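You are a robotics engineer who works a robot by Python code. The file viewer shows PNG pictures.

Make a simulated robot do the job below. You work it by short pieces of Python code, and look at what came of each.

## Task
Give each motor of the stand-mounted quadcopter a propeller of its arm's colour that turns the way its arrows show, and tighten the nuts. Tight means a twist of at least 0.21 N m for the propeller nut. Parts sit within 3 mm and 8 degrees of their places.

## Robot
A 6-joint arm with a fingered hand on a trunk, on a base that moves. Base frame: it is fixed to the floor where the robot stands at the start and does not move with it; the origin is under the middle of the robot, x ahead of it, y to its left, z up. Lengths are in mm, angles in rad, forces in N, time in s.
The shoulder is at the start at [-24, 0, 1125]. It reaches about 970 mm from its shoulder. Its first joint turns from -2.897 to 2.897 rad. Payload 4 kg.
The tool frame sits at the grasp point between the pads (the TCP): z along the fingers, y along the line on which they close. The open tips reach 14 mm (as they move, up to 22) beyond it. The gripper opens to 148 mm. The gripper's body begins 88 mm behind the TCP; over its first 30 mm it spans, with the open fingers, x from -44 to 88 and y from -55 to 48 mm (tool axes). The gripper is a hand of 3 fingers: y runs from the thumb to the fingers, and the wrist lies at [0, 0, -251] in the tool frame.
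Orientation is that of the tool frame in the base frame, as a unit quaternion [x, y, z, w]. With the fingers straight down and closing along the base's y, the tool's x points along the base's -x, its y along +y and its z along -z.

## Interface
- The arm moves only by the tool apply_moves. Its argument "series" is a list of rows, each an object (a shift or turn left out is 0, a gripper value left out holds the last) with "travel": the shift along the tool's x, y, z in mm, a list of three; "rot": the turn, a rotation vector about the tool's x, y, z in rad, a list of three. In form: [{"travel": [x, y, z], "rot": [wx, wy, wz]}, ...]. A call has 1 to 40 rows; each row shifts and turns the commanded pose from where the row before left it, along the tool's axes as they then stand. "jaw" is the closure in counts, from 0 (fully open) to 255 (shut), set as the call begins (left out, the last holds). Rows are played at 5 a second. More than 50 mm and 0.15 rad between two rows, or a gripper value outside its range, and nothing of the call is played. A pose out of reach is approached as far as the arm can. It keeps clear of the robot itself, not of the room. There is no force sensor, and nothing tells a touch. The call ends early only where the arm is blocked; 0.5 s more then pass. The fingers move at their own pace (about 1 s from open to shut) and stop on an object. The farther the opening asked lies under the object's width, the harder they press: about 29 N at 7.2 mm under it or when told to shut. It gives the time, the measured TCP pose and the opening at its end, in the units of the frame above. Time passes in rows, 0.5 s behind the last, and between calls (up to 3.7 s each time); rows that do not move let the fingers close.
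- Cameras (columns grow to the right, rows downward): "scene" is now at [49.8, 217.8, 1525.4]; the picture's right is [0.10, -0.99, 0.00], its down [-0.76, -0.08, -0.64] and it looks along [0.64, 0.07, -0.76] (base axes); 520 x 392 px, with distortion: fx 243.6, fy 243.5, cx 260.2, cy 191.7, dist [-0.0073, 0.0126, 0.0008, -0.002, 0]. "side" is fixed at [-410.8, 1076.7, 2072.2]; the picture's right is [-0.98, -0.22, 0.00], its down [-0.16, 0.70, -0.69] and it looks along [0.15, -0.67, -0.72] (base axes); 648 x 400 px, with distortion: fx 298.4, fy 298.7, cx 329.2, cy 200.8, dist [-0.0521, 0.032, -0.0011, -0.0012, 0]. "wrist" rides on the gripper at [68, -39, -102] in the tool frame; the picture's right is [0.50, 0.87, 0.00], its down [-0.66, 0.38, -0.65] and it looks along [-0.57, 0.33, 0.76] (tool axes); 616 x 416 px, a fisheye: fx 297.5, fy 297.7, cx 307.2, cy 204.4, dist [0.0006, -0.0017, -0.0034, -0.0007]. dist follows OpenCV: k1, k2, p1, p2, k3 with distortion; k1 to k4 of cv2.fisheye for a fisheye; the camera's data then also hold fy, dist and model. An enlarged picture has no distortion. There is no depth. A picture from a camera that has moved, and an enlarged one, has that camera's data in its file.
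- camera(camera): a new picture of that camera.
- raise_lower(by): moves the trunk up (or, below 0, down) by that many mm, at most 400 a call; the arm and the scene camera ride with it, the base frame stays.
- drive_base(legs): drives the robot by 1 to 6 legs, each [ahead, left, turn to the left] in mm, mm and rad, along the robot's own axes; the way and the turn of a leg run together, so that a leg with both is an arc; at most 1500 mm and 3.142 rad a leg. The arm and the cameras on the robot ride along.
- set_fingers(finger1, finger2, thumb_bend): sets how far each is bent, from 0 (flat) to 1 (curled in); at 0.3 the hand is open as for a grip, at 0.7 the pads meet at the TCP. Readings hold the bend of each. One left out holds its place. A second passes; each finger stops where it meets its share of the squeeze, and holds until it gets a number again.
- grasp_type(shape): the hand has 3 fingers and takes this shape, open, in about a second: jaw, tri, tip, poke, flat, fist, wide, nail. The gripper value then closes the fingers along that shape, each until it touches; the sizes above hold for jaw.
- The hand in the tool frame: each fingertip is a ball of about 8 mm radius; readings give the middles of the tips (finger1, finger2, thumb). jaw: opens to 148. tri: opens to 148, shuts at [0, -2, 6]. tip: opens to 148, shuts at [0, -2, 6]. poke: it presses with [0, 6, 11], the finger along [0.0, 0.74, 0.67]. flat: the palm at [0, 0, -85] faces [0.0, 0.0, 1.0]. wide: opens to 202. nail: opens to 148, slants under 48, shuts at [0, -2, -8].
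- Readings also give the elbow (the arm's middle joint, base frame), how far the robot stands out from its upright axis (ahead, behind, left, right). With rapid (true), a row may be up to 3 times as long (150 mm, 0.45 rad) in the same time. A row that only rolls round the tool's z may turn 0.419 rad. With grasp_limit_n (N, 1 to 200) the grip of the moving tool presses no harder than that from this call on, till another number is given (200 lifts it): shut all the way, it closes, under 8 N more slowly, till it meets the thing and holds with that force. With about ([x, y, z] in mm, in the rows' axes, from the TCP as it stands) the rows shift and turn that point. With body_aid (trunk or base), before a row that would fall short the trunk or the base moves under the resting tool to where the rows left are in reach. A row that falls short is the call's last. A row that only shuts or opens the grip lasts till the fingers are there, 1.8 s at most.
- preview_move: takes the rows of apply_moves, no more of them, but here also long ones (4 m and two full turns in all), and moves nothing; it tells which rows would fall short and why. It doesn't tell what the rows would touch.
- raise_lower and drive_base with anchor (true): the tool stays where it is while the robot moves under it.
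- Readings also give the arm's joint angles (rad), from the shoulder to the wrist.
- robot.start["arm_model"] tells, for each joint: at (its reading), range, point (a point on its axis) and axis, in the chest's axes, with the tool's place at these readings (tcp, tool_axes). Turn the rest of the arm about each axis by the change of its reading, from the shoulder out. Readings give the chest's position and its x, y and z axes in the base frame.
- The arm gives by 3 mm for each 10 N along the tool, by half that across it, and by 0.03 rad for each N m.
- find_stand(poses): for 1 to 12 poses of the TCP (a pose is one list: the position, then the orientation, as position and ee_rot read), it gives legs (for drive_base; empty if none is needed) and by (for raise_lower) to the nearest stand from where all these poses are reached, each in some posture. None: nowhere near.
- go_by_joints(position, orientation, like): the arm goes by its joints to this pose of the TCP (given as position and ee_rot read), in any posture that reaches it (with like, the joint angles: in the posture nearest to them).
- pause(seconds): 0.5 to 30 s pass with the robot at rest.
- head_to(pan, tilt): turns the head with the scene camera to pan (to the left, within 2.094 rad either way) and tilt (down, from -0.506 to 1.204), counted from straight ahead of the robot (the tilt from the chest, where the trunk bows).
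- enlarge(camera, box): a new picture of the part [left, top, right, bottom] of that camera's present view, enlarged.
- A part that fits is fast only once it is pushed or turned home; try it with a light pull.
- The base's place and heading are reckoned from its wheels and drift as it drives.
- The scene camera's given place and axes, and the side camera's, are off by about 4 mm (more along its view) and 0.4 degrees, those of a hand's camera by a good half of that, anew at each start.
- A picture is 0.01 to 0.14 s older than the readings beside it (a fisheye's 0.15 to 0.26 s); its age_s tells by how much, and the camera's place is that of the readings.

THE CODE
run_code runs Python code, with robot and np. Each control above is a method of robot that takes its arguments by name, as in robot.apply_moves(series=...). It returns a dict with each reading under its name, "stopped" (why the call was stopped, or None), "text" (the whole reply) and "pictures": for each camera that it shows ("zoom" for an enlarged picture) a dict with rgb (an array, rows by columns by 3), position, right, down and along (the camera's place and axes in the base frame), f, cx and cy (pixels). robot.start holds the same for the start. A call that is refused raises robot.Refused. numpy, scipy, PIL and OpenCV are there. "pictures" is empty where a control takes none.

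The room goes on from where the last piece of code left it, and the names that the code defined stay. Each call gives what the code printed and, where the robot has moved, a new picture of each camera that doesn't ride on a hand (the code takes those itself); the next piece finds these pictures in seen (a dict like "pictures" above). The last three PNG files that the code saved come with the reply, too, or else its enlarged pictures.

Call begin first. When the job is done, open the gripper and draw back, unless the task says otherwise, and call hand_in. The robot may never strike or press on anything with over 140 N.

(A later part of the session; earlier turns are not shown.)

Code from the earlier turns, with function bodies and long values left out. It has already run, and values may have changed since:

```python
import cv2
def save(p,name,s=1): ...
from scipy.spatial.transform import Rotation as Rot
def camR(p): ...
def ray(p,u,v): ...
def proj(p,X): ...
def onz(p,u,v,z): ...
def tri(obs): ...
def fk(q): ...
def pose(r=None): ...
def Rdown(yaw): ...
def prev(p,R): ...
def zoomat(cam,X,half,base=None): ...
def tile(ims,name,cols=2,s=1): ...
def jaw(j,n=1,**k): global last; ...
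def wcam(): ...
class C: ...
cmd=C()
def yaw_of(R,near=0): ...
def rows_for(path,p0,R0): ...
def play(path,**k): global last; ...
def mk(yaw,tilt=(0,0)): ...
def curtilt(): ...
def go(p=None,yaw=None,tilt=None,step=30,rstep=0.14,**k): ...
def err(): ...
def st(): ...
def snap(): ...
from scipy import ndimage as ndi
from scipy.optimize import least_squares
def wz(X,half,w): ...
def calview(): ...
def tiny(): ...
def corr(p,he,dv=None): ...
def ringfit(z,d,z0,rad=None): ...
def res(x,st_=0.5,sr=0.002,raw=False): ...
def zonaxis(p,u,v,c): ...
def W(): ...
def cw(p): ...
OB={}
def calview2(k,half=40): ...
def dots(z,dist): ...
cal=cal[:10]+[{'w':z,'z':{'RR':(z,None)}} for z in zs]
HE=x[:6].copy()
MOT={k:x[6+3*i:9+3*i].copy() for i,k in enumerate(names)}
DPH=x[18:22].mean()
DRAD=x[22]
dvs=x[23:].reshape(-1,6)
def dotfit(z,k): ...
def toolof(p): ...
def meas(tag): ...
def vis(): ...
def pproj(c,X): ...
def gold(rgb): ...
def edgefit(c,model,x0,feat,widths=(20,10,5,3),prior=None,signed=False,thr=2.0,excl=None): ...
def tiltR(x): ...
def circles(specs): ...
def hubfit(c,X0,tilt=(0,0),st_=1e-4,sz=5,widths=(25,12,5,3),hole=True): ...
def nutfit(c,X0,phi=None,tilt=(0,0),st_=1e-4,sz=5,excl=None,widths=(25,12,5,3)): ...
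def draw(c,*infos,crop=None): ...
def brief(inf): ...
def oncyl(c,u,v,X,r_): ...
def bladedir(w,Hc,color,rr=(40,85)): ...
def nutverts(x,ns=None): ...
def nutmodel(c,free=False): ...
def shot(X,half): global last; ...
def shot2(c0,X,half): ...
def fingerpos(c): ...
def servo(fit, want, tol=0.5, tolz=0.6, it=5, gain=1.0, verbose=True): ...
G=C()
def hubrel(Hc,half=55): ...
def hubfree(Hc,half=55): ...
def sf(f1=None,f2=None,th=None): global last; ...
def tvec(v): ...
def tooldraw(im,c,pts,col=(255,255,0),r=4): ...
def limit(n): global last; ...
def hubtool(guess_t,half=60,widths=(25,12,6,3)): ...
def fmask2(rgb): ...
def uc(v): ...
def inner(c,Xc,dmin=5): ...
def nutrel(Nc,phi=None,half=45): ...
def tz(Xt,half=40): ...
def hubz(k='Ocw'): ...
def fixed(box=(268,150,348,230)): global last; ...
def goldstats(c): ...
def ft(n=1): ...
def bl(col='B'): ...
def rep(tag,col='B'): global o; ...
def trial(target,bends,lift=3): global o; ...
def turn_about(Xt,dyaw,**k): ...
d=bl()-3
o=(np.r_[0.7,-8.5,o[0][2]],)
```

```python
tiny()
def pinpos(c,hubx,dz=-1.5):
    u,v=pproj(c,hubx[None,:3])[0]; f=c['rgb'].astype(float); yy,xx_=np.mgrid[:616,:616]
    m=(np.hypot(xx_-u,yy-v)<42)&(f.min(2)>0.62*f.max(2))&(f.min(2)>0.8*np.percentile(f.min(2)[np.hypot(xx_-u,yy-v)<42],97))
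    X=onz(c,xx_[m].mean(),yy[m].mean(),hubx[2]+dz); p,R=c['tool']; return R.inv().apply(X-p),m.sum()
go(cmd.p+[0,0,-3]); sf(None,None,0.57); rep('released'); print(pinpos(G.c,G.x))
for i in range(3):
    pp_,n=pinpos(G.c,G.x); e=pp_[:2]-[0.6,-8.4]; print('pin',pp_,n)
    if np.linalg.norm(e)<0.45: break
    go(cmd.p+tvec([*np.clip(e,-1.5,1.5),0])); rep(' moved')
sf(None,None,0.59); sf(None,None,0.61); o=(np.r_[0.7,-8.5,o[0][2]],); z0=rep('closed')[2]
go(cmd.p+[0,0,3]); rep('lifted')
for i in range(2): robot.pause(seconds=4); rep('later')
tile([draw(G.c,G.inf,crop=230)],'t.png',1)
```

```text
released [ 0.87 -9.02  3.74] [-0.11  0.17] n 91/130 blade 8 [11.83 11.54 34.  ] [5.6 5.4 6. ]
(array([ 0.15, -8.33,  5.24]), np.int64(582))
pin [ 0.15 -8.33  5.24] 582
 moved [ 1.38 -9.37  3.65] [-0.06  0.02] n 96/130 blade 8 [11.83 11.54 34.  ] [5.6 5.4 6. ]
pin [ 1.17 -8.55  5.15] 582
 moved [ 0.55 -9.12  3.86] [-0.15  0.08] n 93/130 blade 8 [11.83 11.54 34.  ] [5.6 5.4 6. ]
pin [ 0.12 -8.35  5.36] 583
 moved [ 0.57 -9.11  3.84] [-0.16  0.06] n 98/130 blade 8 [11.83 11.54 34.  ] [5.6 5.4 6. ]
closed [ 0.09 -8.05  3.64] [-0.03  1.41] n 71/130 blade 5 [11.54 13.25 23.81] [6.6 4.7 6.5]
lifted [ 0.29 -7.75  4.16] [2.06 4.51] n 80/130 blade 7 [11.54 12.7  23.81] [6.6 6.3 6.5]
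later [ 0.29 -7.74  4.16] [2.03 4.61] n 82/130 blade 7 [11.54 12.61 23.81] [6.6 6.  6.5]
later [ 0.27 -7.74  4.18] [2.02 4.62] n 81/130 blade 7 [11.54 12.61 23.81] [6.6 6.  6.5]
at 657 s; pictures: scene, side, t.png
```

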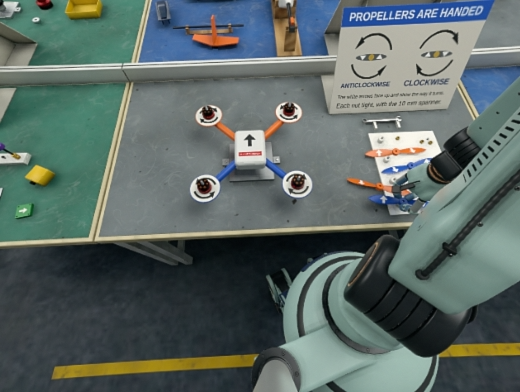

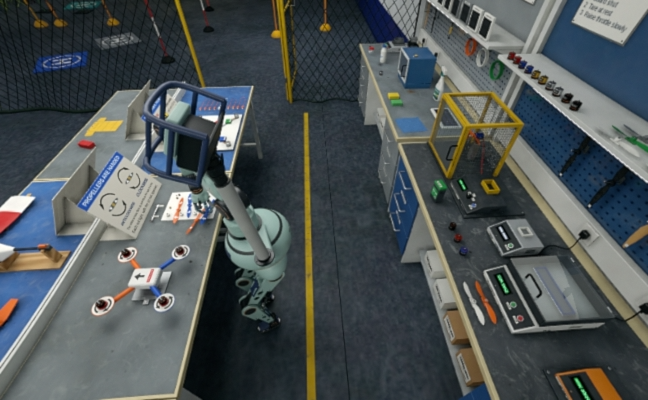

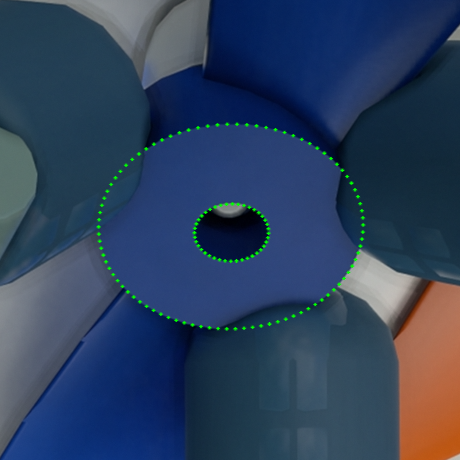

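```python
tiny()
for dz in (2,2,2,4):
    go(cmd.p+[0,0,dz]); rep('up')
robot.pause(seconds=5); rep('later')
```

```text
up [ 0.23 -7.69  4.22] [1.96 4.6 ] n 82/130 blade 7 [11.54 12.61 23.81] [6.6 6.  6.5]
up [ 0.21 -7.73  4.28] [2.07 4.65] n 79/130 blade 7 [11.54 12.61 23.81] [6.6 6.  6.5]
up [ 0.2  -7.69  4.25] [1.91 4.64] n 79/130 blade 7 [11.54 12.61 23.81] [6.6 6.  6.5]
up [ 0.14 -7.7   4.38] [1.84 4.65] n 82/130 blade 7 [11.54 12.61 23.81] [6.6 6.  6.5]
later [ 0.14 -7.7   4.39] [1.83 4.69] n 81/130 blade 7 [11.54 12.61 23.81] [6.6 6.  6.5]
at 667 s; pictures: scene, side, t.png
```

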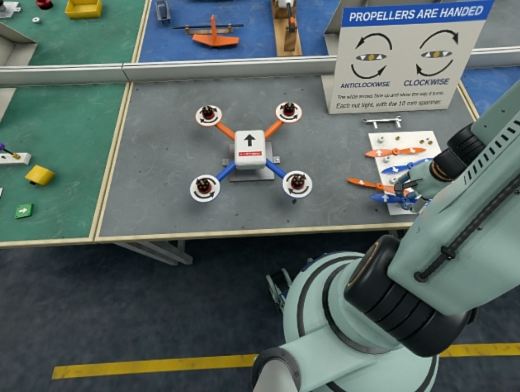

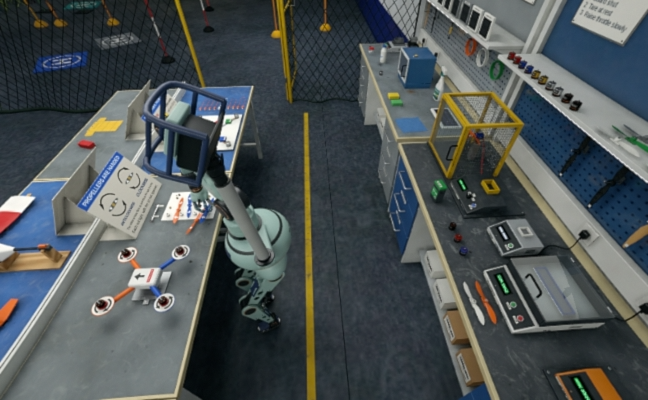

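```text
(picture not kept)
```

```python
tiny()
def white(rgb):
    return ndi.gaussian_filter(rgb.astype(float).min(2),0.7)
def discm(c,M):
    a=np.linspace(0,2*np.pi,120,endpoint=False);U=np.c_[np.cos(a),np.sin(a),0*a];T=np.c_[-np.sin(a),np.cos(a),0*a]
    return lambda x0:(lambda x:(M+x[0]*U+[0,0,x[1]],-T))
print(zonaxis(corr(cal[0]['z']['RR'][0],HE,dvs[0]),308,308,MOT['RR']))
out=[]
for i,rec in enumerate(cal[:10]):
    for k,(z,d) in rec['z'].items():
        c=corr(z,HE,dvs[i]); best=None
        for r0,z0_ in ((39,-24),(41,-27),(43,-24),(41,-21),(39,-29),(43,-29)):
            xx,inf=edgefit(c,discm(c,MOT[k]),[r0,z0_],white(c['rgb']),(20,10,4,3),signed=True,thr=5)
            if best is None or inf['n']>best[1]['n']: best=(xx,inf)
        out.append(np.r_[best[0],best[1]['n']])
print(np.array(out).T)
tile([draw(c,best[1])],'t.png',1,0.7)
```

```text
(np.float64(926.8057801464578), np.float64(6.821365381015107))
[[ 40.06  39.95  39.99  40.11  40.04  39.97  40.09  40.01  40.06  39.99  40.07  40.08  40.07  40.13  39.92  40.13  40.03]
 [-25.45 -25.18 -25.54 -25.35 -25.56 -25.44 -25.56 -25.68 -25.5  -25.7  -25.62 -25.63 -25.67 -25.74 -25.6  -25.74 -25.68]
 [ 88.    53.    72.    99.    77.    89.    93.    89.    86.    84.    85.    83.    63.    93.    85.    96.    87.  ]]
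at 667 s; pictures: t.png
```

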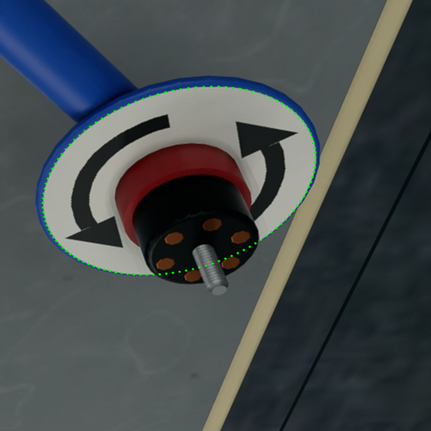

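```python
tiny()
def search(c,fn,x,feat,wd,signed,thr,excl):
    F=feat if feat.ndim==3 else feat[...,None]; H_,Wd=F.shape[:2]
    Pp,Tt=fn(x); uv=pproj(c,Pp); t=pproj(c,Pp+0.01*Tt)-uv; t/=np.linalg.norm(t,axis=1)[:,None]+1e-12; n=np.c_[t[:,1],-t[:,0]]
    s=np.arange(-wd-1,wd+1.01,0.5); prof=0
    for o_ in (-1.5,0,1.5):
        pts=uv[:,None]+s[None,:,None]*n[:,None]+o_*t[:,None]
        prof=prof+np.stack([ndi.map_coordinates(F[...,k],[pts[...,1],pts[...,0]],order=1,mode='nearest') for k in range(F.shape[2])],-1)/3
    g=ndi.gaussian_filter1d(prof,2.0,axis=1,order=1)*2
    g=np.clip(-g[...,0],0,None) if signed else np.linalg.norm(g,axis=2)
    i=(g*np.exp(-0.5*(s/(wd*0.9))**2))[:,2:-2].argmax(1)+2; r_=np.arange(len(i))
    a,b,d=g[r_,i-1],g[r_,i],g[r_,i+1]; off=s[i]+0.5*np.clip(0.5*(a-d)/(a-2*b+d-1e-9),-1,1)
    tg=uv+off[:,None]*n; ok=(b>thr)&(b>=a)&(b>=d)&(tg[:,0]>2)&(tg[:,0]<Wd-3)&(tg[:,1]>2)&(tg[:,1]<H_-3)
    if excl is not None: ok&=~excl[np.clip(tg[:,1],0,H_-1).astype(int),np.clip(tg[:,0],0,Wd-1).astype(int)]
    return tg,n,ok
def multifit(terms,x0,widths,prior):
    x=np.array(x0,float)
    for wd in widths:
        S=[(c,fn)+search(c,fn,x,feat,wd,sg,thr,ex) for c,fn,feat,sg,thr,ex in terms]
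        parts=lambda x:[((pproj(c,fn(x)[0])-tg)*n).sum(1)[ok] for c,fn,tg,n,ok in S]
        x=least_squares(lambda x:np.r_[np.concatenate(parts(x)),(x-prior[0])/prior[1]],x,loss='cauchy',f_scale=max(0.8,wd/5),x_scale='jac').x
    R_=parts(x); return x,dict(n=[int((abs(r)<1.2).sum()) for r in R_],uv=np.vstack([pproj(c,fn(x)[0])[ok][abs(r)<1.2] for (c,fn,tg,n,ok),r in zip(S,R_)]))
def ringpts(r_,dz,n,cx=0,cy=0):
    a=np.linspace(0,2*np.pi,n,endpoint=False); return np.c_[cx+r_*np.cos(a),cy+r_*np.sin(a),dz+0*a],-np.c_[-np.sin(a),np.cos(a),0*a]
DISC=ringpts(40.05,-25.6,160); _d=[ringpts(2.42,0,16,DRAD*np.cos(DPH+j*np.pi/3),DRAD*np.sin(DPH+j*np.pi/3)) for j in range(6)]
DOTS=(np.vstack([d[0] for d in _d]),np.vstack([d[1] for d in _d]))
def orange(rgb):
    f=ndi.gaussian_filter(rgb.astype(float),(0.7,0.7,0)); return np.clip(f[...,0]-f[...,2],0,60)
def motorfit(c,X0,usedots=True,widths=(22,12,6,3,2)):
    rgb=c['rgb']; terms=[(c,lambda x:(x+DISC[0],DISC[1]),white(rgb),True,6,None)]
    if usedots:
        dark=ndi.minimum_filter(rgb.max(2),7)<38
        terms.append((c,lambda x:(x+DOTS[0],DOTS[1]),orange(rgb),True,4,~dark))
    return multifit(terms,X0,widths,(np.array(X0,float),np.array([10,10,10.])))
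def hubstate(guess_t):
    global o
    o=hubtool(guess_t); p,R=G.c['tool']; nW=tiltR(G.x)@[0,0,1.]
    return o[0],R.inv().apply(nW)
def level(nt,yaw):
    # tilt (base axes) that makes the tool-frame direction nt point straight up
    n0=Rdown(yaw).apply(nt); ax=np.cross(n0,[0,0,1.]); return (ax/np.linalg.norm(ax)*np.arcsin(np.linalg.norm(ax)))[:2]
ht,nt=hubstate(o[0]); print(ht,nt)
go([cmd.p[0]+15,cmd.p[1]+20,930],step=12); go([520,250,990],tilt=level(nt,cmd.yaw),step=15); ht,nt=hubstate(ht); print(ht,nt,o[1])
M=MOT['RR']; go(M+[0,0,15+8+25]-cmd.R.apply(ht),step=15); ht,nt=hubstate(ht); print(ht,nt,o[1])
c=shot2(G.c,M-[0,0,15],95); m,inf=motorfit(c,M); print(m-M,inf['n'],'hub-motor',G.x[:3]-m)
tile([draw(c,inf),G.c['w']],'t.png')
```

```text
[ 0.14 -7.69  4.39] [-0.03  0.09 -1.  ]
[ 0.16 -7.66  4.35] [-0.03  0.09 -1.  ] [ 0.06 -0.2 ]
[ 0.24 -7.62  4.24] [-0.03  0.09 -1.  ] [-0.04 -0.19]
[-0.76  0.72  1.58] [48, 21] hub-motor [-1.45 -0.32 46.26]
at 675 s; pictures: scene, side, t.png
```

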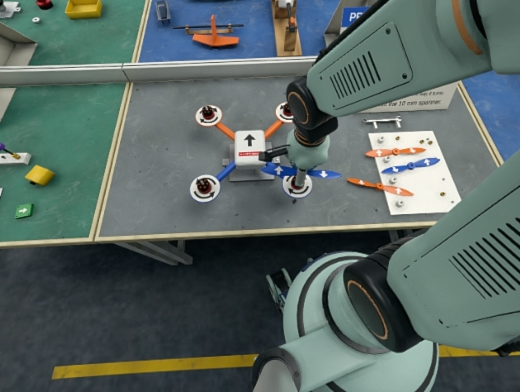

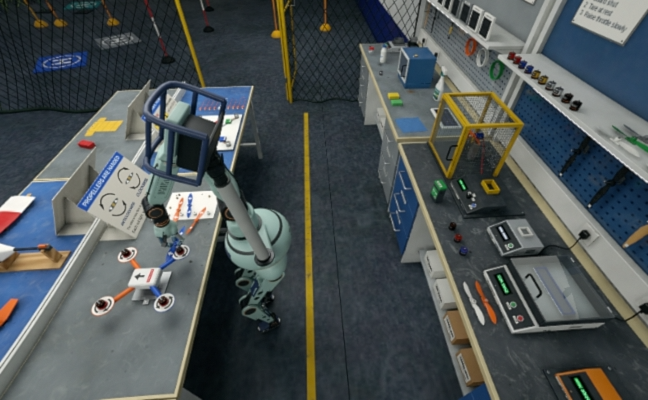

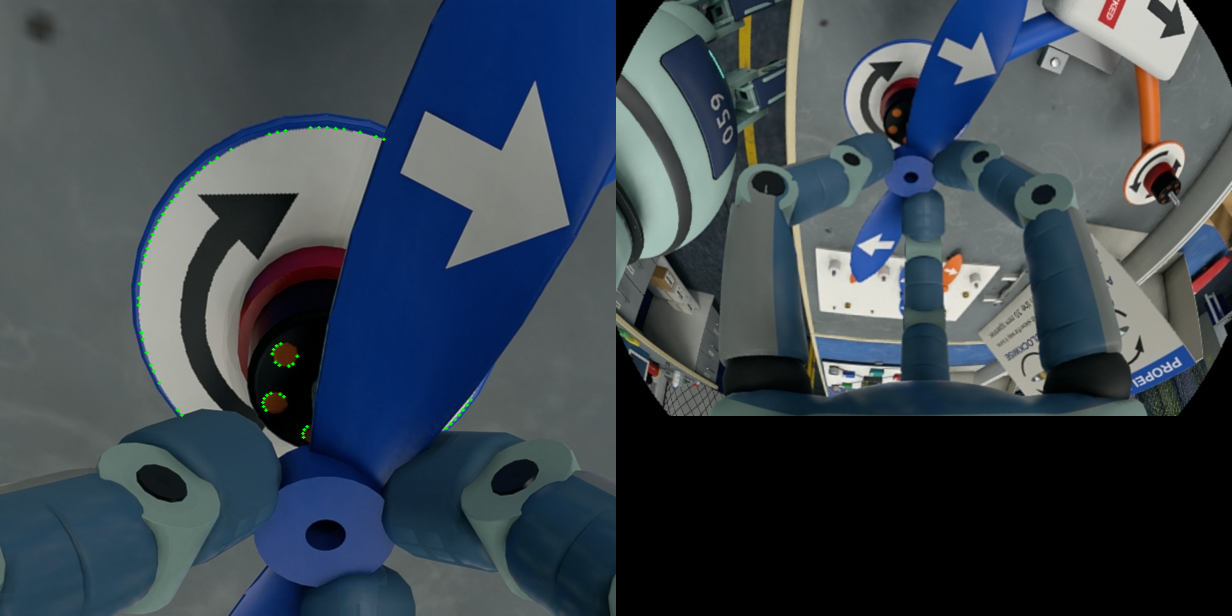

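```python
tiny()
def relhub(M):
    global ht,nt
    ht,nt=hubstate(ht); G.hc,G.hinf=G.c,G.inf; c=shot2(G.c,M-[0,0,15],95); m,inf=motorfit(c,M); G.mc,G.minf,G.m=c,inf,m
    nW=tiltR(G.x)@[0,0,1.]; bot=G.x[:3]-8*nW
    print('  bottom-motor',bot-m,'tilt',o[1],'in hand',ht,G.hinf['n'],inf['n'],'cmd',cmd.p)
    assert G.hinf['n']>45 and inf['n'][0]>15
    return bot-m
def align(f,z,tol=0.35,it=5,gain=0.8):
    r=f()
    for i in range(it):
        if np.hypot(*r[:2])<tol and abs(r[2]-z)<0.8: break
        d=np.r_[-gain*r[:2],z-r[2] if abs(r[2]-z)>=0.8 else 0]; go(cmd.p+d,step=5); r=f()
    return r
go(cmd.p+[1.4,0.3,-15],step=6)
r=align(lambda:relhub(M),19,it=3); r=align(lambda:relhub(M),16.3)
tile([draw(G.mc,G.minf)],'t.png',1)
```

```text
bottom-motor [ 1.07 -0.67 23.65] tilt [-0.02 -0.21] in hand [ 0.22 -7.63  4.27] 71 [56, 10] cmd [459.18 454.9  968.67]
  bottom-motor [-0.29  0.2  19.3 ] tilt [ 0.02 -0.19] in hand [ 0.24 -7.63  4.25] 69 [56, 7] cmd [458.32 455.43 964.03]
  bottom-motor [-0.25  0.21 19.29] tilt [ 0.01 -0.29] in hand [ 0.21 -7.62  4.27] 70 [60, 10] cmd [458.55 455.27 964.03]
  bottom-motor [-0.27  0.21 19.31] tilt [ 0.01 -0.3 ] in hand [ 0.22 -7.62  4.26] 71 [57, 7] cmd [458.55 455.27 964.03]
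  bottom-motor [-0.24  0.24 16.66] tilt [ 0.04 -0.24] in hand [ 0.21 -7.63  4.3 ] 77 [52, 5] cmd [458.77 455.11 961.01]
at 680 s; pictures: scene, side, t.png
```

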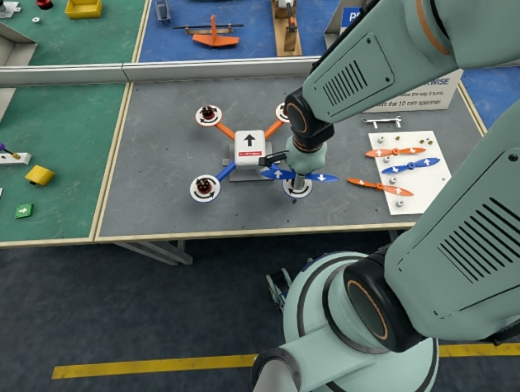

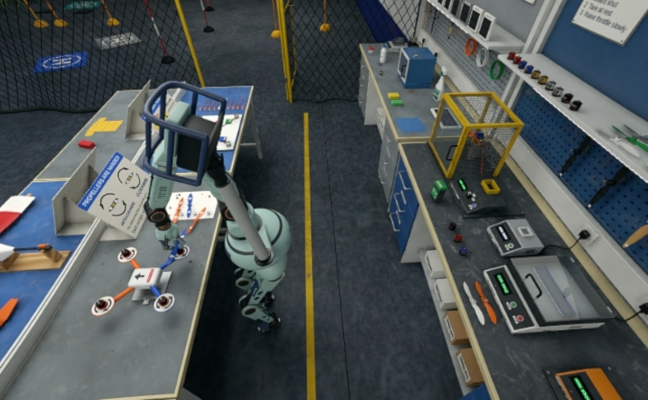

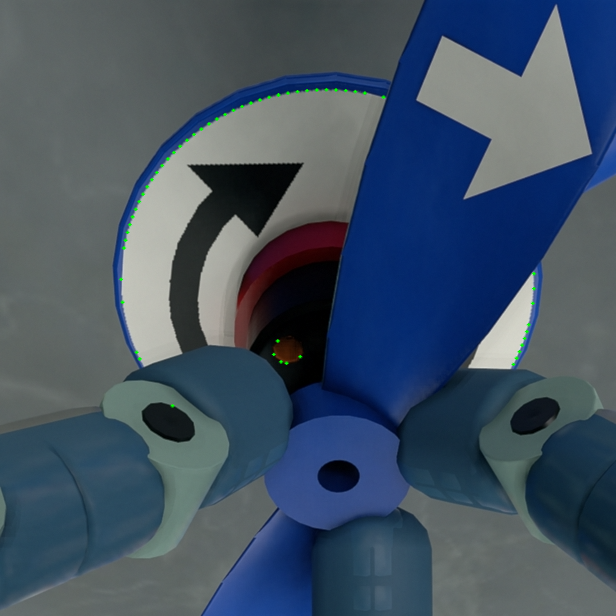

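```python
tiny()
def insert(M,zend=4.0):
    h0=ht.copy(); r=relhub(M)
    while r[2]>zend:
        lat=-0.6*r[:2] if np.hypot(*r[:2])>0.45 else np.zeros(2)
        go(cmd.p+np.r_[lat,-1.2 if r[2]>11 else -2]); r=relhub(M)
        if np.linalg.norm(ht-h0)>1.0 or np.linalg.norm(o[1])>4: print('shifted'); return r
    return r
r=insert(M)
tile([draw(G.hc,G.hinf,crop=200)],'t.png',1)
```

```text
bottom-motor [-0.26  0.26 16.73] tilt [ 0.06 -0.22] in hand [ 0.23 -7.63  4.28] 79 [57, 6] cmd [458.77 455.11 961.01]
  bottom-motor [-0.26  0.25 15.77] tilt [ 0.11 -0.15] in hand [ 0.29 -7.62  4.17] 77 [56, 8] cmd [458.77 455.11 959.81]
  bottom-motor [ 0.11 -0.13 14.82] tilt [ 0.82 -0.32] in hand [ 0.42 -7.58  4.15] 81 [55, 4] cmd [458.77 455.11 958.61]
  bottom-motor [ 0.16 -0.14 13.8 ] tilt [ 0.6  -0.11] in hand [ 0.36 -7.58  4.2 ] 76 [56, 4] cmd [458.77 455.11 957.41]
  bottom-motor [ 0.11 -0.14 12.28] tilt [0.85 0.1 ] in hand [ 0.5  -7.61  4.16] 75 [57, 4] cmd [458.77 455.11 956.21]
  bottom-motor [ 0.11 -0.08 10.58] tilt [0.58 0.25] in hand [ 0.37 -7.61  4.29] 77 [56, 1] cmd [458.77 455.11 955.01]
  bottom-motor [ 0.13 -0.09  8.65] tilt [0.64 0.17] in hand [ 0.35 -7.61  4.24] 73 [58, 0] cmd [458.77 455.11 953.01]
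  bottom-motor [ 2.5 -8.  -2.8] tilt [-8.21  7.46] in hand [-6.09 -5.11 14.37] 37 [53, 0] cmd [458.77 455.11 951.01]
Traceback (most recent call last):
  File "code71", line 10, in <module>
    r=insert(M)
  File "code71", line 7, in insert
    go(cmd.p+np.r_[lat,-1.2 if r[2]>11 else -2]); r=relhub(M)
                                                    ~~~~~~^^^
  File "code70", line 8, in relhub
    assert G.hinf['n']>45 and inf['n'][0]>15
           ^^^^^^^^^^^^^^^^^^^^^^^^^^^^^^^^^
AssertionError
at 687 s; pictures: scene, side, t.png
```

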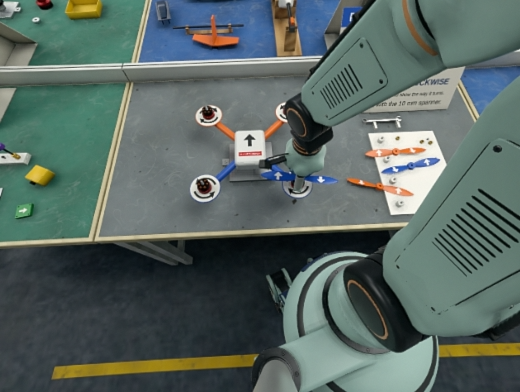

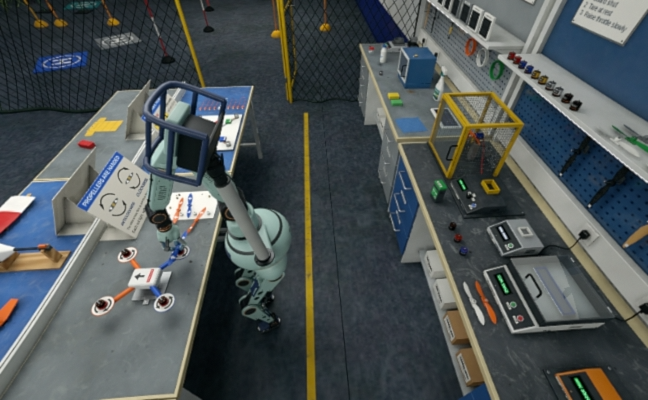

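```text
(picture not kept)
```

```python
tile([draw(G.hc,G.hinf,crop=220)],'t.png',1)
```

```text
at 687 s; pictures: t.png
```

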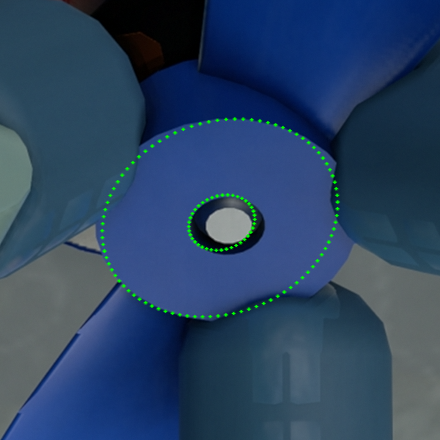

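```python
tiny()
go(cmd.p+[0,0,-2]); go(cmd.p+[0,0,-2]); sf(None,None,0.56); sf(0.64,0.64,None)
go(cmd.p+[0,0,25],step=8); go(None,tilt=(0,0))
def checkseat(k,show=True):
    M=MOT[k]; c=shot(M+[0,0,8],55); xx,inf=hubfit(c,M+[0,0,8],st_=0.1,hole=False,sz=2,widths=(20,10,5,3)); c2=shot2(c,M-[0,0,15],95); m,inf2=motorfit(c2,M,usedots=False)
    print('hub top - motor',xx[:3]-m,'tilt',np.degrees(xx[3:5]),inf['n'],inf2['n'])
    if show: tile([draw(c,inf),draw(c2,inf2)],'t.png',2,0.8)
    return xx[:3]-m
last=robot.grasp_type(shape='jaw'); jaw(150); go(M+[0,0,45],-0.7); checkseat('RR')
```

```text
hub top - motor [-0.71  0.39  9.43] tilt [-0.17  0.18] 76 [117]
at 698 s; pictures: scene, side, t.png
```

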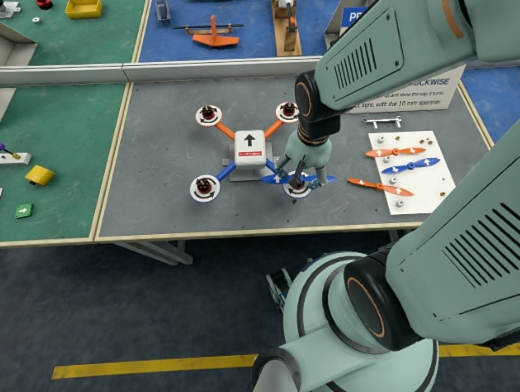

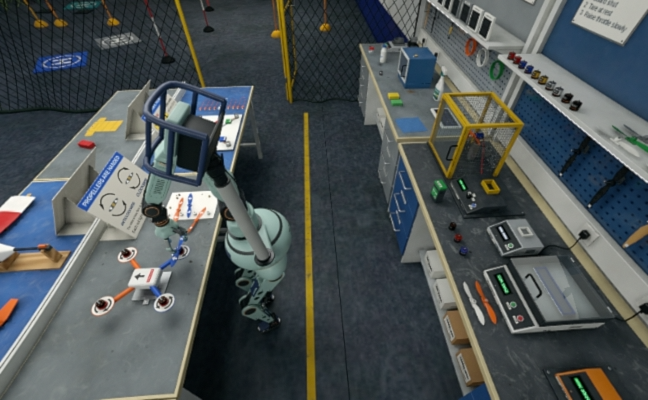

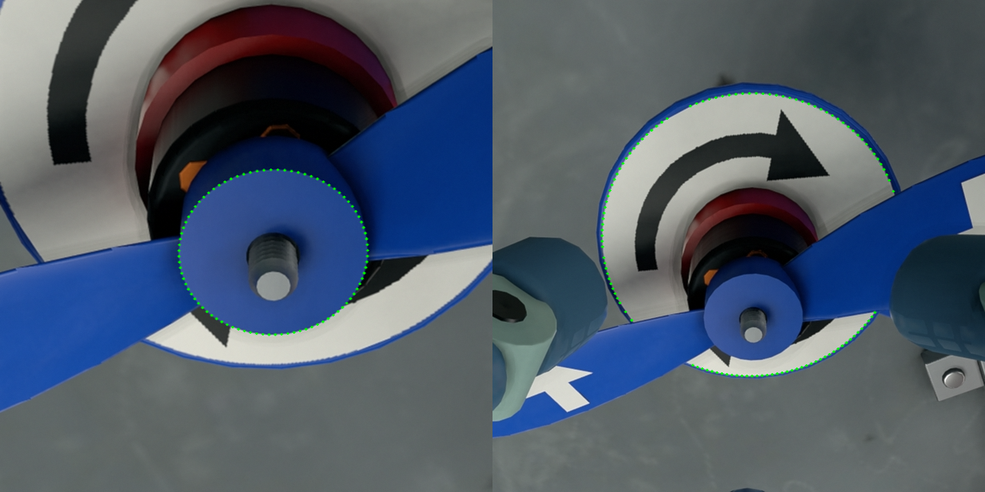

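```python
tiny()
go([cmd.p[0],cmd.p[1],1000]); go([535,260,1000],-1.5); H=np.array([537.3,206.6,834.]); go(H+[0,0,45])
hv=[]
for y in (-1.5,-2.8,-0.2):
    go(None,y); c=shot(H,55); xx,inf=hubfit(c,H,st_=0.2,widths=(45,25,12,6,3)); print(xx,np.degrees(xx[3:5]),brief(inf),bladedir(c['w'],xx[:3],'O')); hv.append((c,xx,inf))
    if inf['n']>80: H=xx[:3].copy()
tile([draw(hv[0][0],hv[0][2],crop=208),hv[0][0]['w']],'t.png')
```

```text
[535.83 203.78 832.37   0.     0.26] [ 0.06 15.02] n 108/130 rms 0.28 (87.0, np.float64(1.3721651637489707))
[536.28 205.13 831.78   0.01   0.26] [ 0.41 15.12] n 117/130 rms 0.30 (86.0, np.float64(1.4829061292544452))
[537.37 205.55 831.33  -0.     0.26] [-0.02 14.99] n 113/130 rms 0.24 (84.0, np.float64(1.0779006154206068))
at 711 s; pictures: scene, side, t.png
```

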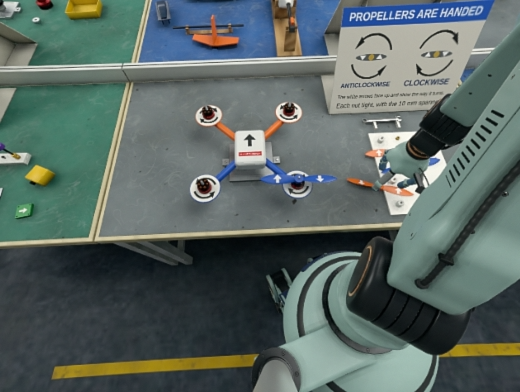

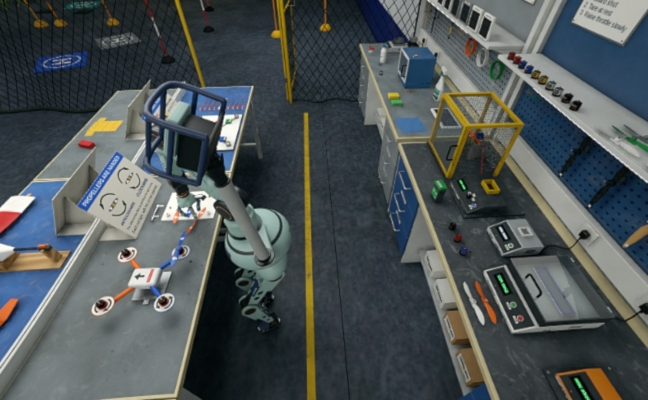

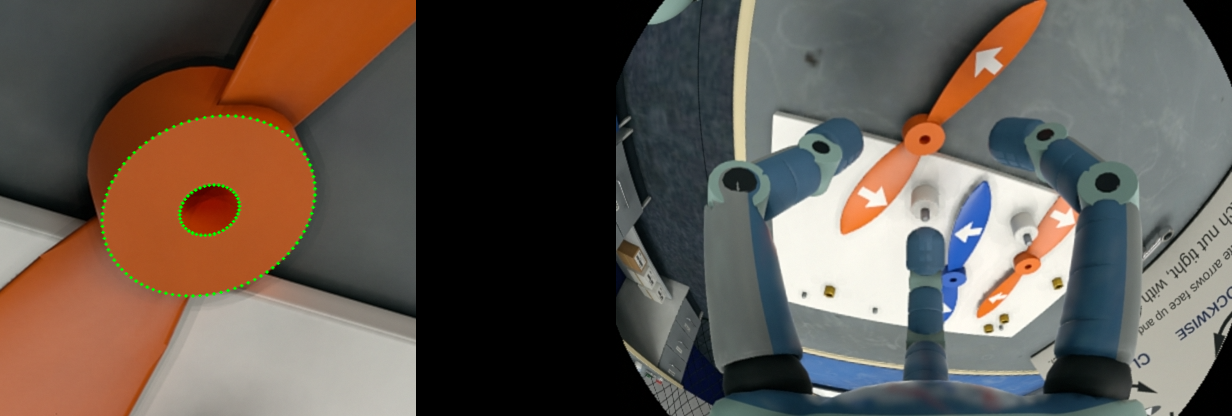

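```python
tiny()
OB['Occw']=np.array([536.5,204.8,831.8])
H=np.array([630.,112.8,835.]); go([H[0],H[1],880],-1.5); limit(200); sf(0.62,0.62,0.54); sf(0.68,0.68,0.54)
go(H-tvec([0,-14,0])+[0,0,35]); c=shot(H,55); xx,inf=hubfit(c,H,st_=0.2,widths=(45,25,12,6,3)); H=xx[:3].copy(); ph=bladedir(c['w'],H,'B')[0]; print(xx,brief(inf),ph)
turn_about(np.array([0,-14,0]),np.radians(ph+4-180)-cmd.yaw)
go(cmd.p+[0,0,-16]); servo(hubrel(H),tvec([0.5,-12.5,18]),tol=0.7,it=3); print(bl('B'),ft().ravel())
tile([G.c['w']],'t.png',1)
```

```text
[629.52 113.01 833.77  -0.    -0.  ] n 116/130 rms 0.32 113.0
  servo 0 err [-0.96 -0.44 -0.76] cmd [642.47 119.16 854.  ]
  servo 1 err [-0.99  0.4   0.02] cmd [641.52 118.72 853.24]
  servo 2 err [-0.05  0.67 -0.06] cmd [640.53 119.12 853.26]
-2.0 [ 11.2   5.7   5.7  -9.7   6.    5.8  -0.1 -37.6   5.9]
at 720 s; pictures: scene, side, t.png
```

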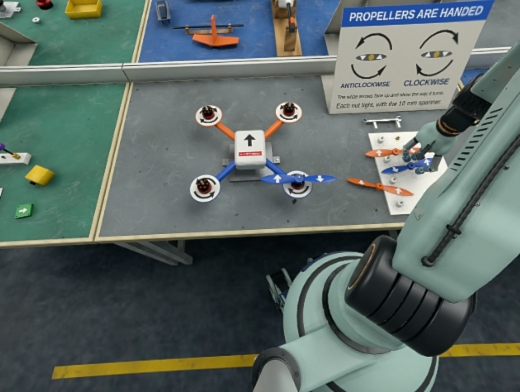

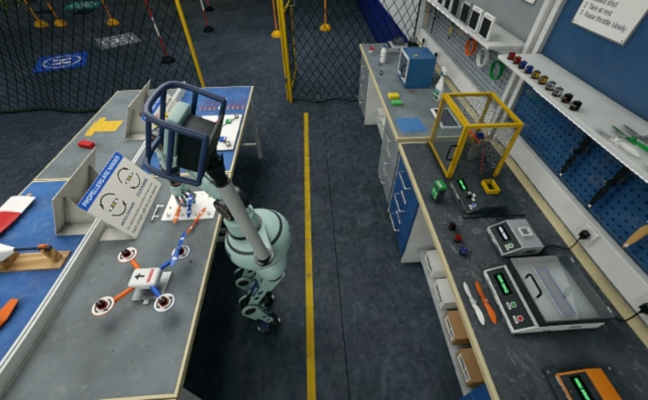

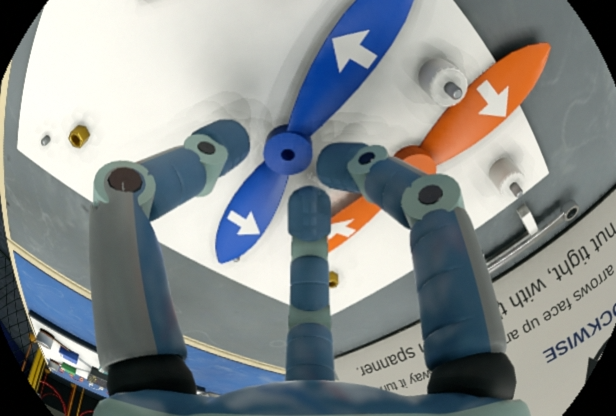

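```python
tiny()
go(cmd.p+[0,0,-10.3],step=5); o=(np.array([0.5,-12.5,7.7]),); rep('down')
go(cmd.p+tvec([o[0][0]-0.5,o[0][1]+9.7,0])); o=(np.r_[0.5,-9.7,o[0][2]],); rep('near')
for i in range(3):
    go(cmd.p+[0,0,-1]); rep('press %.1f'%cmd.p[2])
sf(None,None,0.59); rep('0.59'); sf(None,None,0.61); o=(np.r_[0.7,-8.5,o[0][2]],); rep('closed')
go(cmd.p+[0,0,4.5]); rep('lifted'); print(G.x[2])
for i in range(2): robot.pause(seconds=4); rep('later')
tile([draw(G.c,G.inf,crop=200)],'t.png',1)
```

```text
down [  0.33 -12.5    7.5 ] [-0.14 -0.05] n 116/13 blade -2 [12.57 11.41 37.6 ] [5.7 5.8 5.9]
near [ 0.66 -9.35  7.32] [-0.1   0.06] n 97/130 blade -2 [12.57 11.41 37.6 ] [5.7 5.8 5.9]
press 842.0 [ 0.35 -9.74  6.51] [-0.11 -0.05] n 100/13 blade -1 [11.7  11.41 37.6 ] [5.5 5.8 5.9]
press 841.0 [ 0.24 -9.82  6.39] [-0.14 -0.18] n 105/13 blade -1 [11.7  11.41 37.6 ] [5.5 5.8 5.9]
press 840.0 [ 0.3  -9.94  6.01] [-0.09 -0.28] n 98/130 blade -1 [11.7  11.41 37.3 ] [5.5 5.8 6. ]
0.59 [ 0.76 -9.83  6.03] [-0.12  0.16] n 96/130 blade -1 [11.01 10.96 25.4 ] [5.9 7.  7.2]
closed [ 1.59 -7.72  5.81] [-0.03  2.6 ] n 79/130 blade -2 [11.85 10.96 24.4 ] [6.1 7.  6. ]
lifted [ 0.75 -8.82  7.48] [1.23 3.33] n 85/130 blade -2 [12.31 11.96 24.11] [5.4 5.1 5.5]
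836.6498618707952
later [  1.2  -11.16   6.29] [ 11.91 -11.05] n 23/130 blade -4 [11.69 12.76 21.9 ] [4.5 7.  4.7]
later [  3.46 -12.42   4.76] [ 11.05 -22.39] n 23/130 blade -4 [11.69 12.76 21.9 ] [4.5 7.  4.7]
at 739 s; pictures: scene, side, t.png
```

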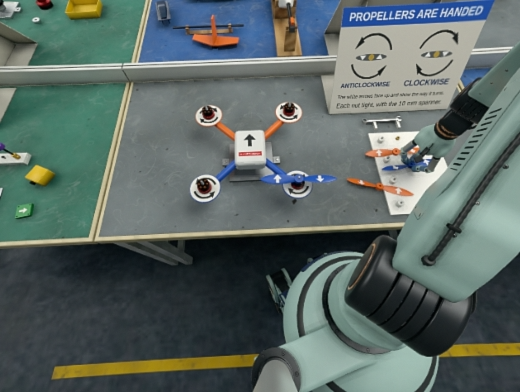

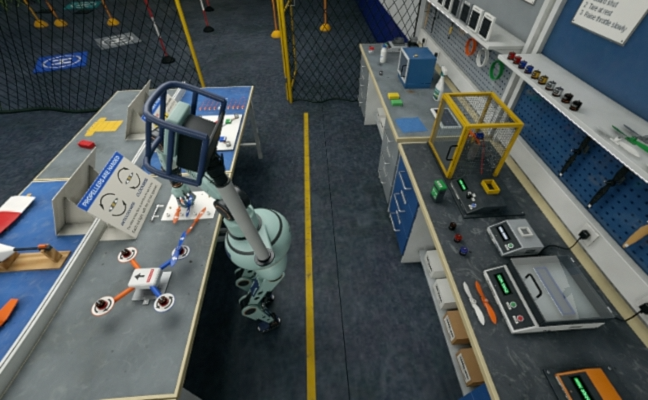

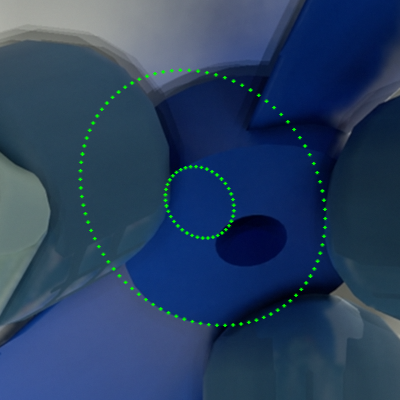

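```python
tiny()
go(cmd.p+[0,0,-1.5]); sf(None,None,0.54); go(cmd.p+tvec([0,3,0])); go(cmd.p+[0,0,50],step=10); last=robot.grasp_type(shape='nail'); jaw(175); print(last['opening'],ft().ravel())
c=shot(H,55); xx,inf=hubfit(c,H,st_=0.2,widths=(45,25,12,6,3)); H=xx[:3].copy(); ph=bladedir(c['w'],H,'B')[0]; print(xx,brief(inf),ph)
c2=shot2(c,H,190)
def topview(c,X,z,half=110,res=0.3):
    g=np.arange(-half,half,res); A,B_=np.meshgrid(g,g); Pw=np.c_[X[0]-B_.ravel(),X[1]-A.ravel(),np.full(A.size,z)]
    uv=proj(c,Pw).astype(np.float32).reshape(len(g),len(g),2); im=cv2.remap(c['rgb'],uv[...,0],uv[...,1],cv2.INTER_LINEAR)
    for k in range(-int(half//20)*20,int(half)+1,20):
        i=int((k+half)/res); cv2.line(im,(i,0),(i,8),(255,0,0)); cv2.line(im,(0,i),(8,i),(255,0,0)); cv2.putText(im,'%d'%(X[1]-k),(i-10,20),0,0.33,(255,0,0)); cv2.putText(im,'%d'%(X[0]-k),(10,i+3),0,0.33,(255,0,0))
    return im
tile([topview(cw(c['w']),[630,110],830,130,0.4)],'t.png',1)
```

```text
47.2 [ 26.8  14.7  -7.8 -25.9  16.3  -8.5  -0.3 -30.7  -8. ]
[628.58 111.77 835.68  -0.     0.  ] n 104/130 rms 0.23 116.0
at 747 s; pictures: scene, side, t.png
```

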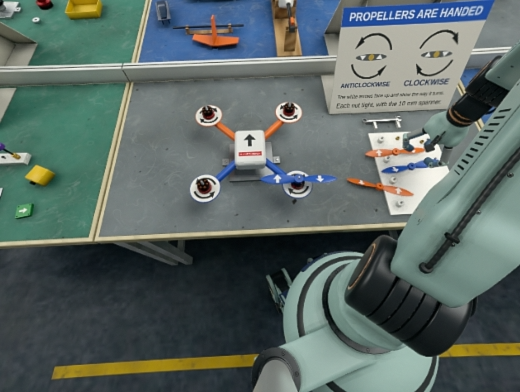

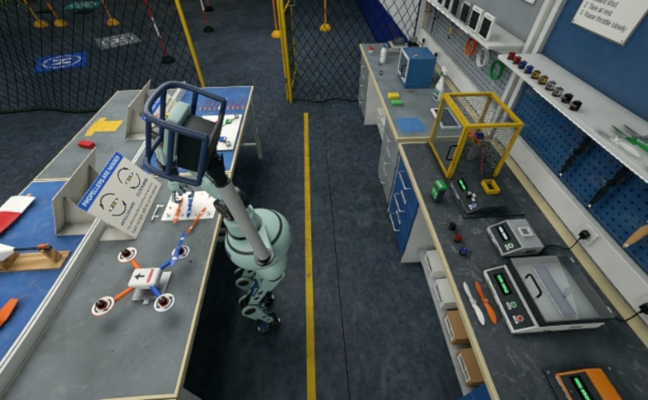

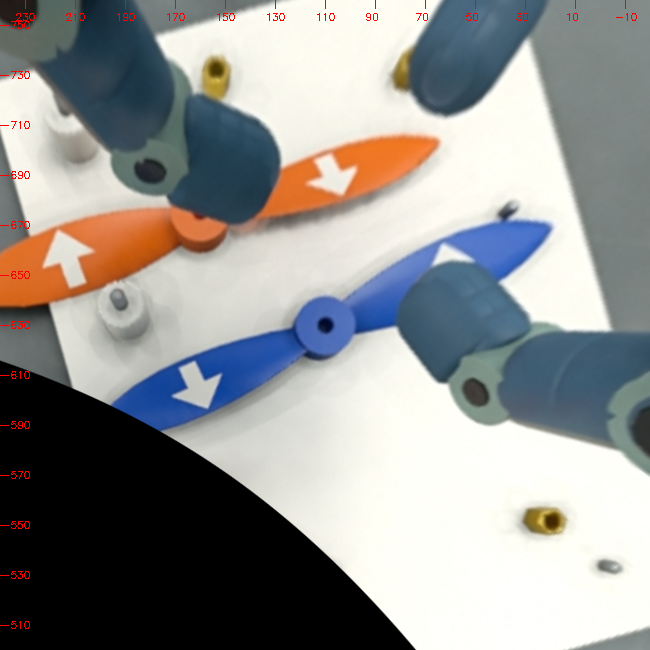

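```python
tiny()
def hubW(Hc,half=55,widths=(45,25,12,6,3)):
    c=shot(Hc,half); xx,inf=hubfit(c,Hc,st_=0.3,widths=widths); G.c,G.x,G.inf=c,xx,inf; p,R=c['tool']
    print('  hub',xx[:3],'tool',R.inv().apply(xx[:3]-p),'tilt',np.degrees(xx[3:5]),inf['n'],last['opening'],np.hypot(*ft()[:,:2].T),ft()[:,2]); return xx[:3]
H=np.array([629.,112.3,835.]); a_=np.radians(-64.5); go(None,a_)
go(H+tvec([45*-1*np.sign(tvec([-1,0,0])@[np.cos(a_),np.sin(a_),0]),0,0])+tvec([0,7,0])+[0,0,12],step=15); print(cmd.p)
go([cmd.p[0],cmd.p[1],832],step=5); hubW(H); a=G.c['w']['rgb']
tile([a],'t.png',1)
```

```text
[654.69  74.7  847.  ]
  hub [629.2  111.48 835.39] tool [45.08 -6.86 -3.44] tilt [-0.26  0.  ] 98 47.4 [30.7 30.6 30.7] [-7.7 -8.5 -8. ]
at 750 s; pictures: scene, side, t.png
```

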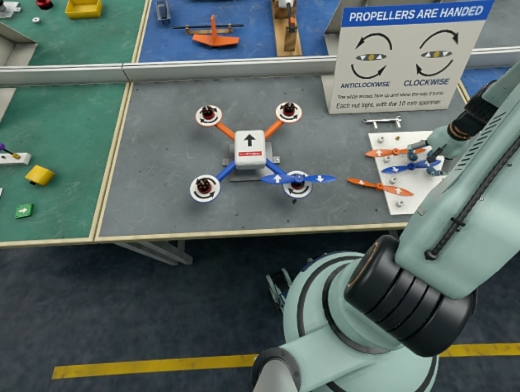

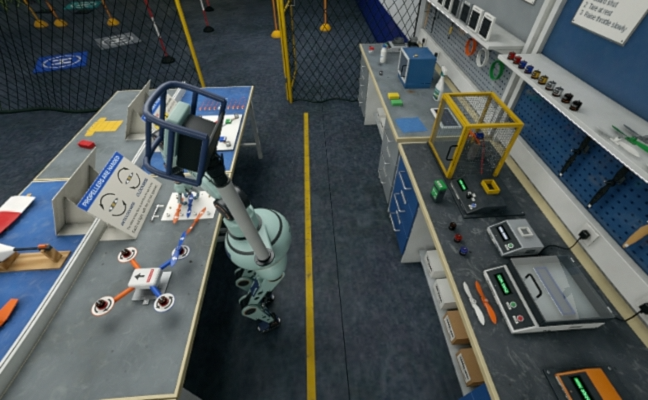

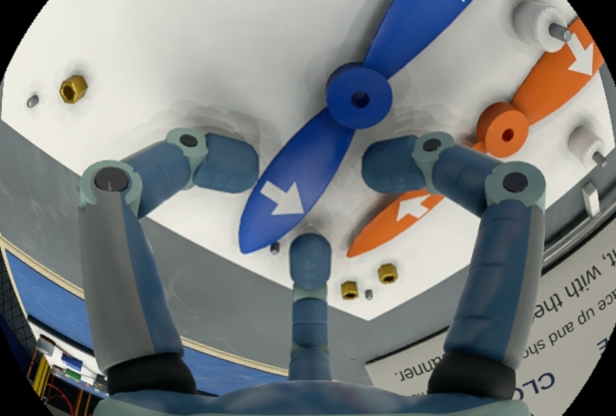

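```python
tiny()
go([cmd.p[0],cmd.p[1],826.5],step=3); hubW(H); go(cmd.p+[0,0,-1.8]); hubW(H)
jaw(255,grasp_limit_n=5); robot.pause(seconds=1); h=hubW(H); a=shot2(G.c,cmd.p+tvec([5,-5,-5]),130)
go(cmd.p+[0,0,5.5]); h=hubW(h+[0,0,2]); robot.pause(seconds=3); h=hubW(h); b=shot2(G.c,cmd.p+tvec([5,-5,-5]),130)
tile([a,b],'t.png',2,0.85)
```

```text
hub [627.28 110.89 834.37] tool [44.99 -6.78 -8.1 ] tilt [-0.39  0.12] 101 47.4 [30.7 30.6 30.7] [-7.7 -8.5 -8. ]
  hub [629.19 111.79 834.73] tool [45.09 -7.63 -9.18] tilt [-0.3   0.05] 99 47.7 [30.65 31.4  30.7 ] [-8.7 -7.6 -8. ]
  hub [626.26 111.05 839.7 ] tool [ 46.24 -10.01 -14.92] tilt [ 15.63 -29.81] 94 15.6 [10.88 11.94 15.7 ] [-10.6  -9.7  -9.9]
  hub [626.48 113.05 844.01] tool [ 47.99  -8.62 -15.63] tilt [-22.05  -6.02] 36 7.1 [ 8.1   8.46 10.94] [-10.4  -9.5  -9.6]
  hub [626.12 114.05 847.4 ] tool [ 49.04  -8.5  -19.03] tilt [-19.07   0.21] 23 5.1 [ 7.18  7.77 10.94] [-10.5  -9.1  -9.6]
at 760 s; pictures: scene, side, t.png
```

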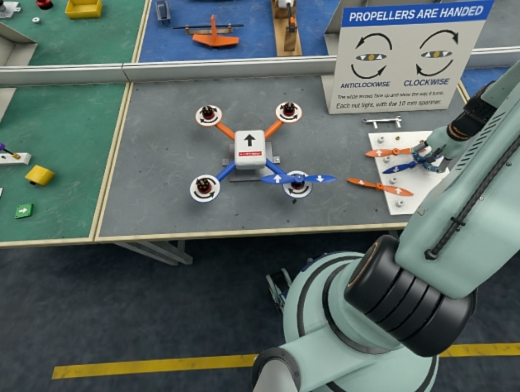

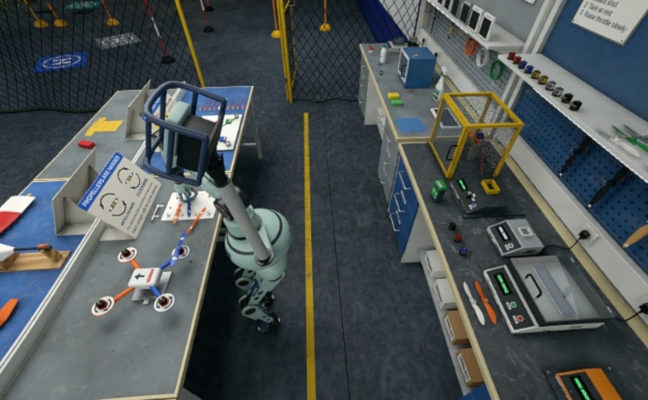

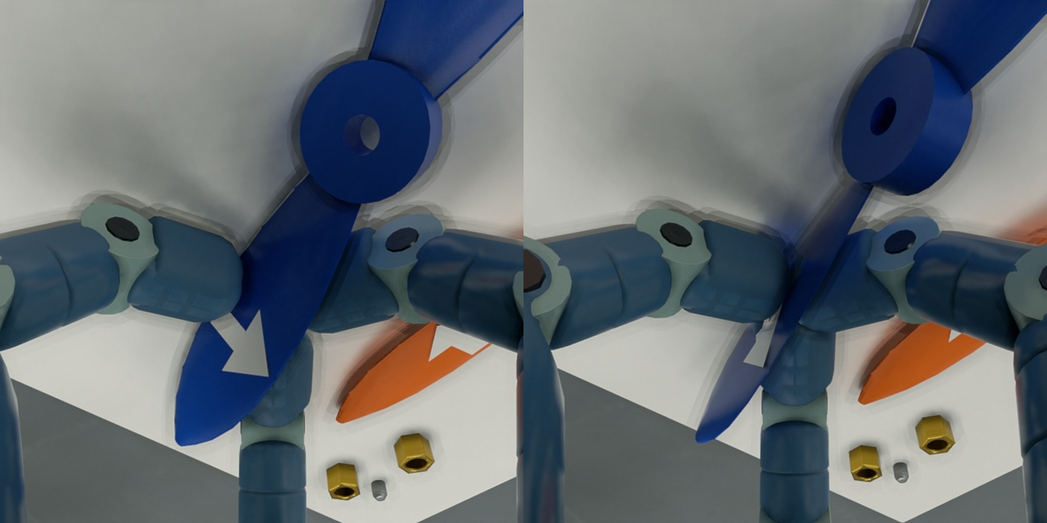

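```python
tiny()
def n2tilt(n):
    ax=np.cross([0,0,1.],n); s=np.linalg.norm(ax); return (ax/max(s,1e-9)*np.arctan2(s,n[2]))[:2]
def hubpose(ht_,nt_,half=55,widths=(25,12,6,3),multi=False,hole=True):
    c=shot(cmd.p+tvec(ht_),half); p,R=c['tool']; best=None
    starts=[(np.array(ht_,float),np.array(nt_,float))]
    if multi: starts=[(np.array(ht_)+[0,dy,dz],Rot.from_rotvec([a,0,0]).apply(nt_)) for a in (-0.3,0,0.3) for dy in (-3,0,3) for dz in (-4,0,4)]
    for h_,n_ in starts:
        xx,inf=hubfit(c,p+R.apply(h_),tilt=n2tilt(R.apply(n_)),st_=0.3,widths=widths,hole=hole)
        if best is None or inf['n']>best[1]['n']: best=(xx,inf)
    xx,inf=best; G.c,G.x,G.inf=c,xx,inf
    return R.inv().apply(xx[:3]-p),R.inv().apply(tiltR(xx)@[0,0,1.])
ht,nt=hubpose([46,-8,-13],[0,-np.sin(1.05),-np.cos(1.05)],multi=True); print(ht,nt,np.degrees(np.arccos(-nt[2])),G.inf['n'],G.x[:3])
for i in range(3):
    robot.pause(seconds=3); ht,nt=hubpose(ht,nt); print(ht,nt,np.degrees(np.arccos(-nt[2])),G.inf['n'],last['opening'])
s1=zoomat('scene',G.x[:3],45)
tile([draw(G.c,G.inf,crop=196),s1],'t.png',2)
```

```text
[ 46.9  -10.37 -11.69] [-0.03 -0.95 -0.3 ] 72.82063519906264 109 [625.39 111.31 840.06]
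[ 46.9  -10.35 -11.68] [-0.03 -0.95 -0.3 ] 72.80338638083168 107 5.1
[ 46.92 -10.36 -11.7 ] [-0.03 -0.95 -0.3 ] 72.82314421349625 102 5.1
[ 46.91 -10.34 -11.68] [-0.03 -0.95 -0.3 ] 72.79079445274044 111 5.1
at 771 s; pictures: scene, side, t.png
```

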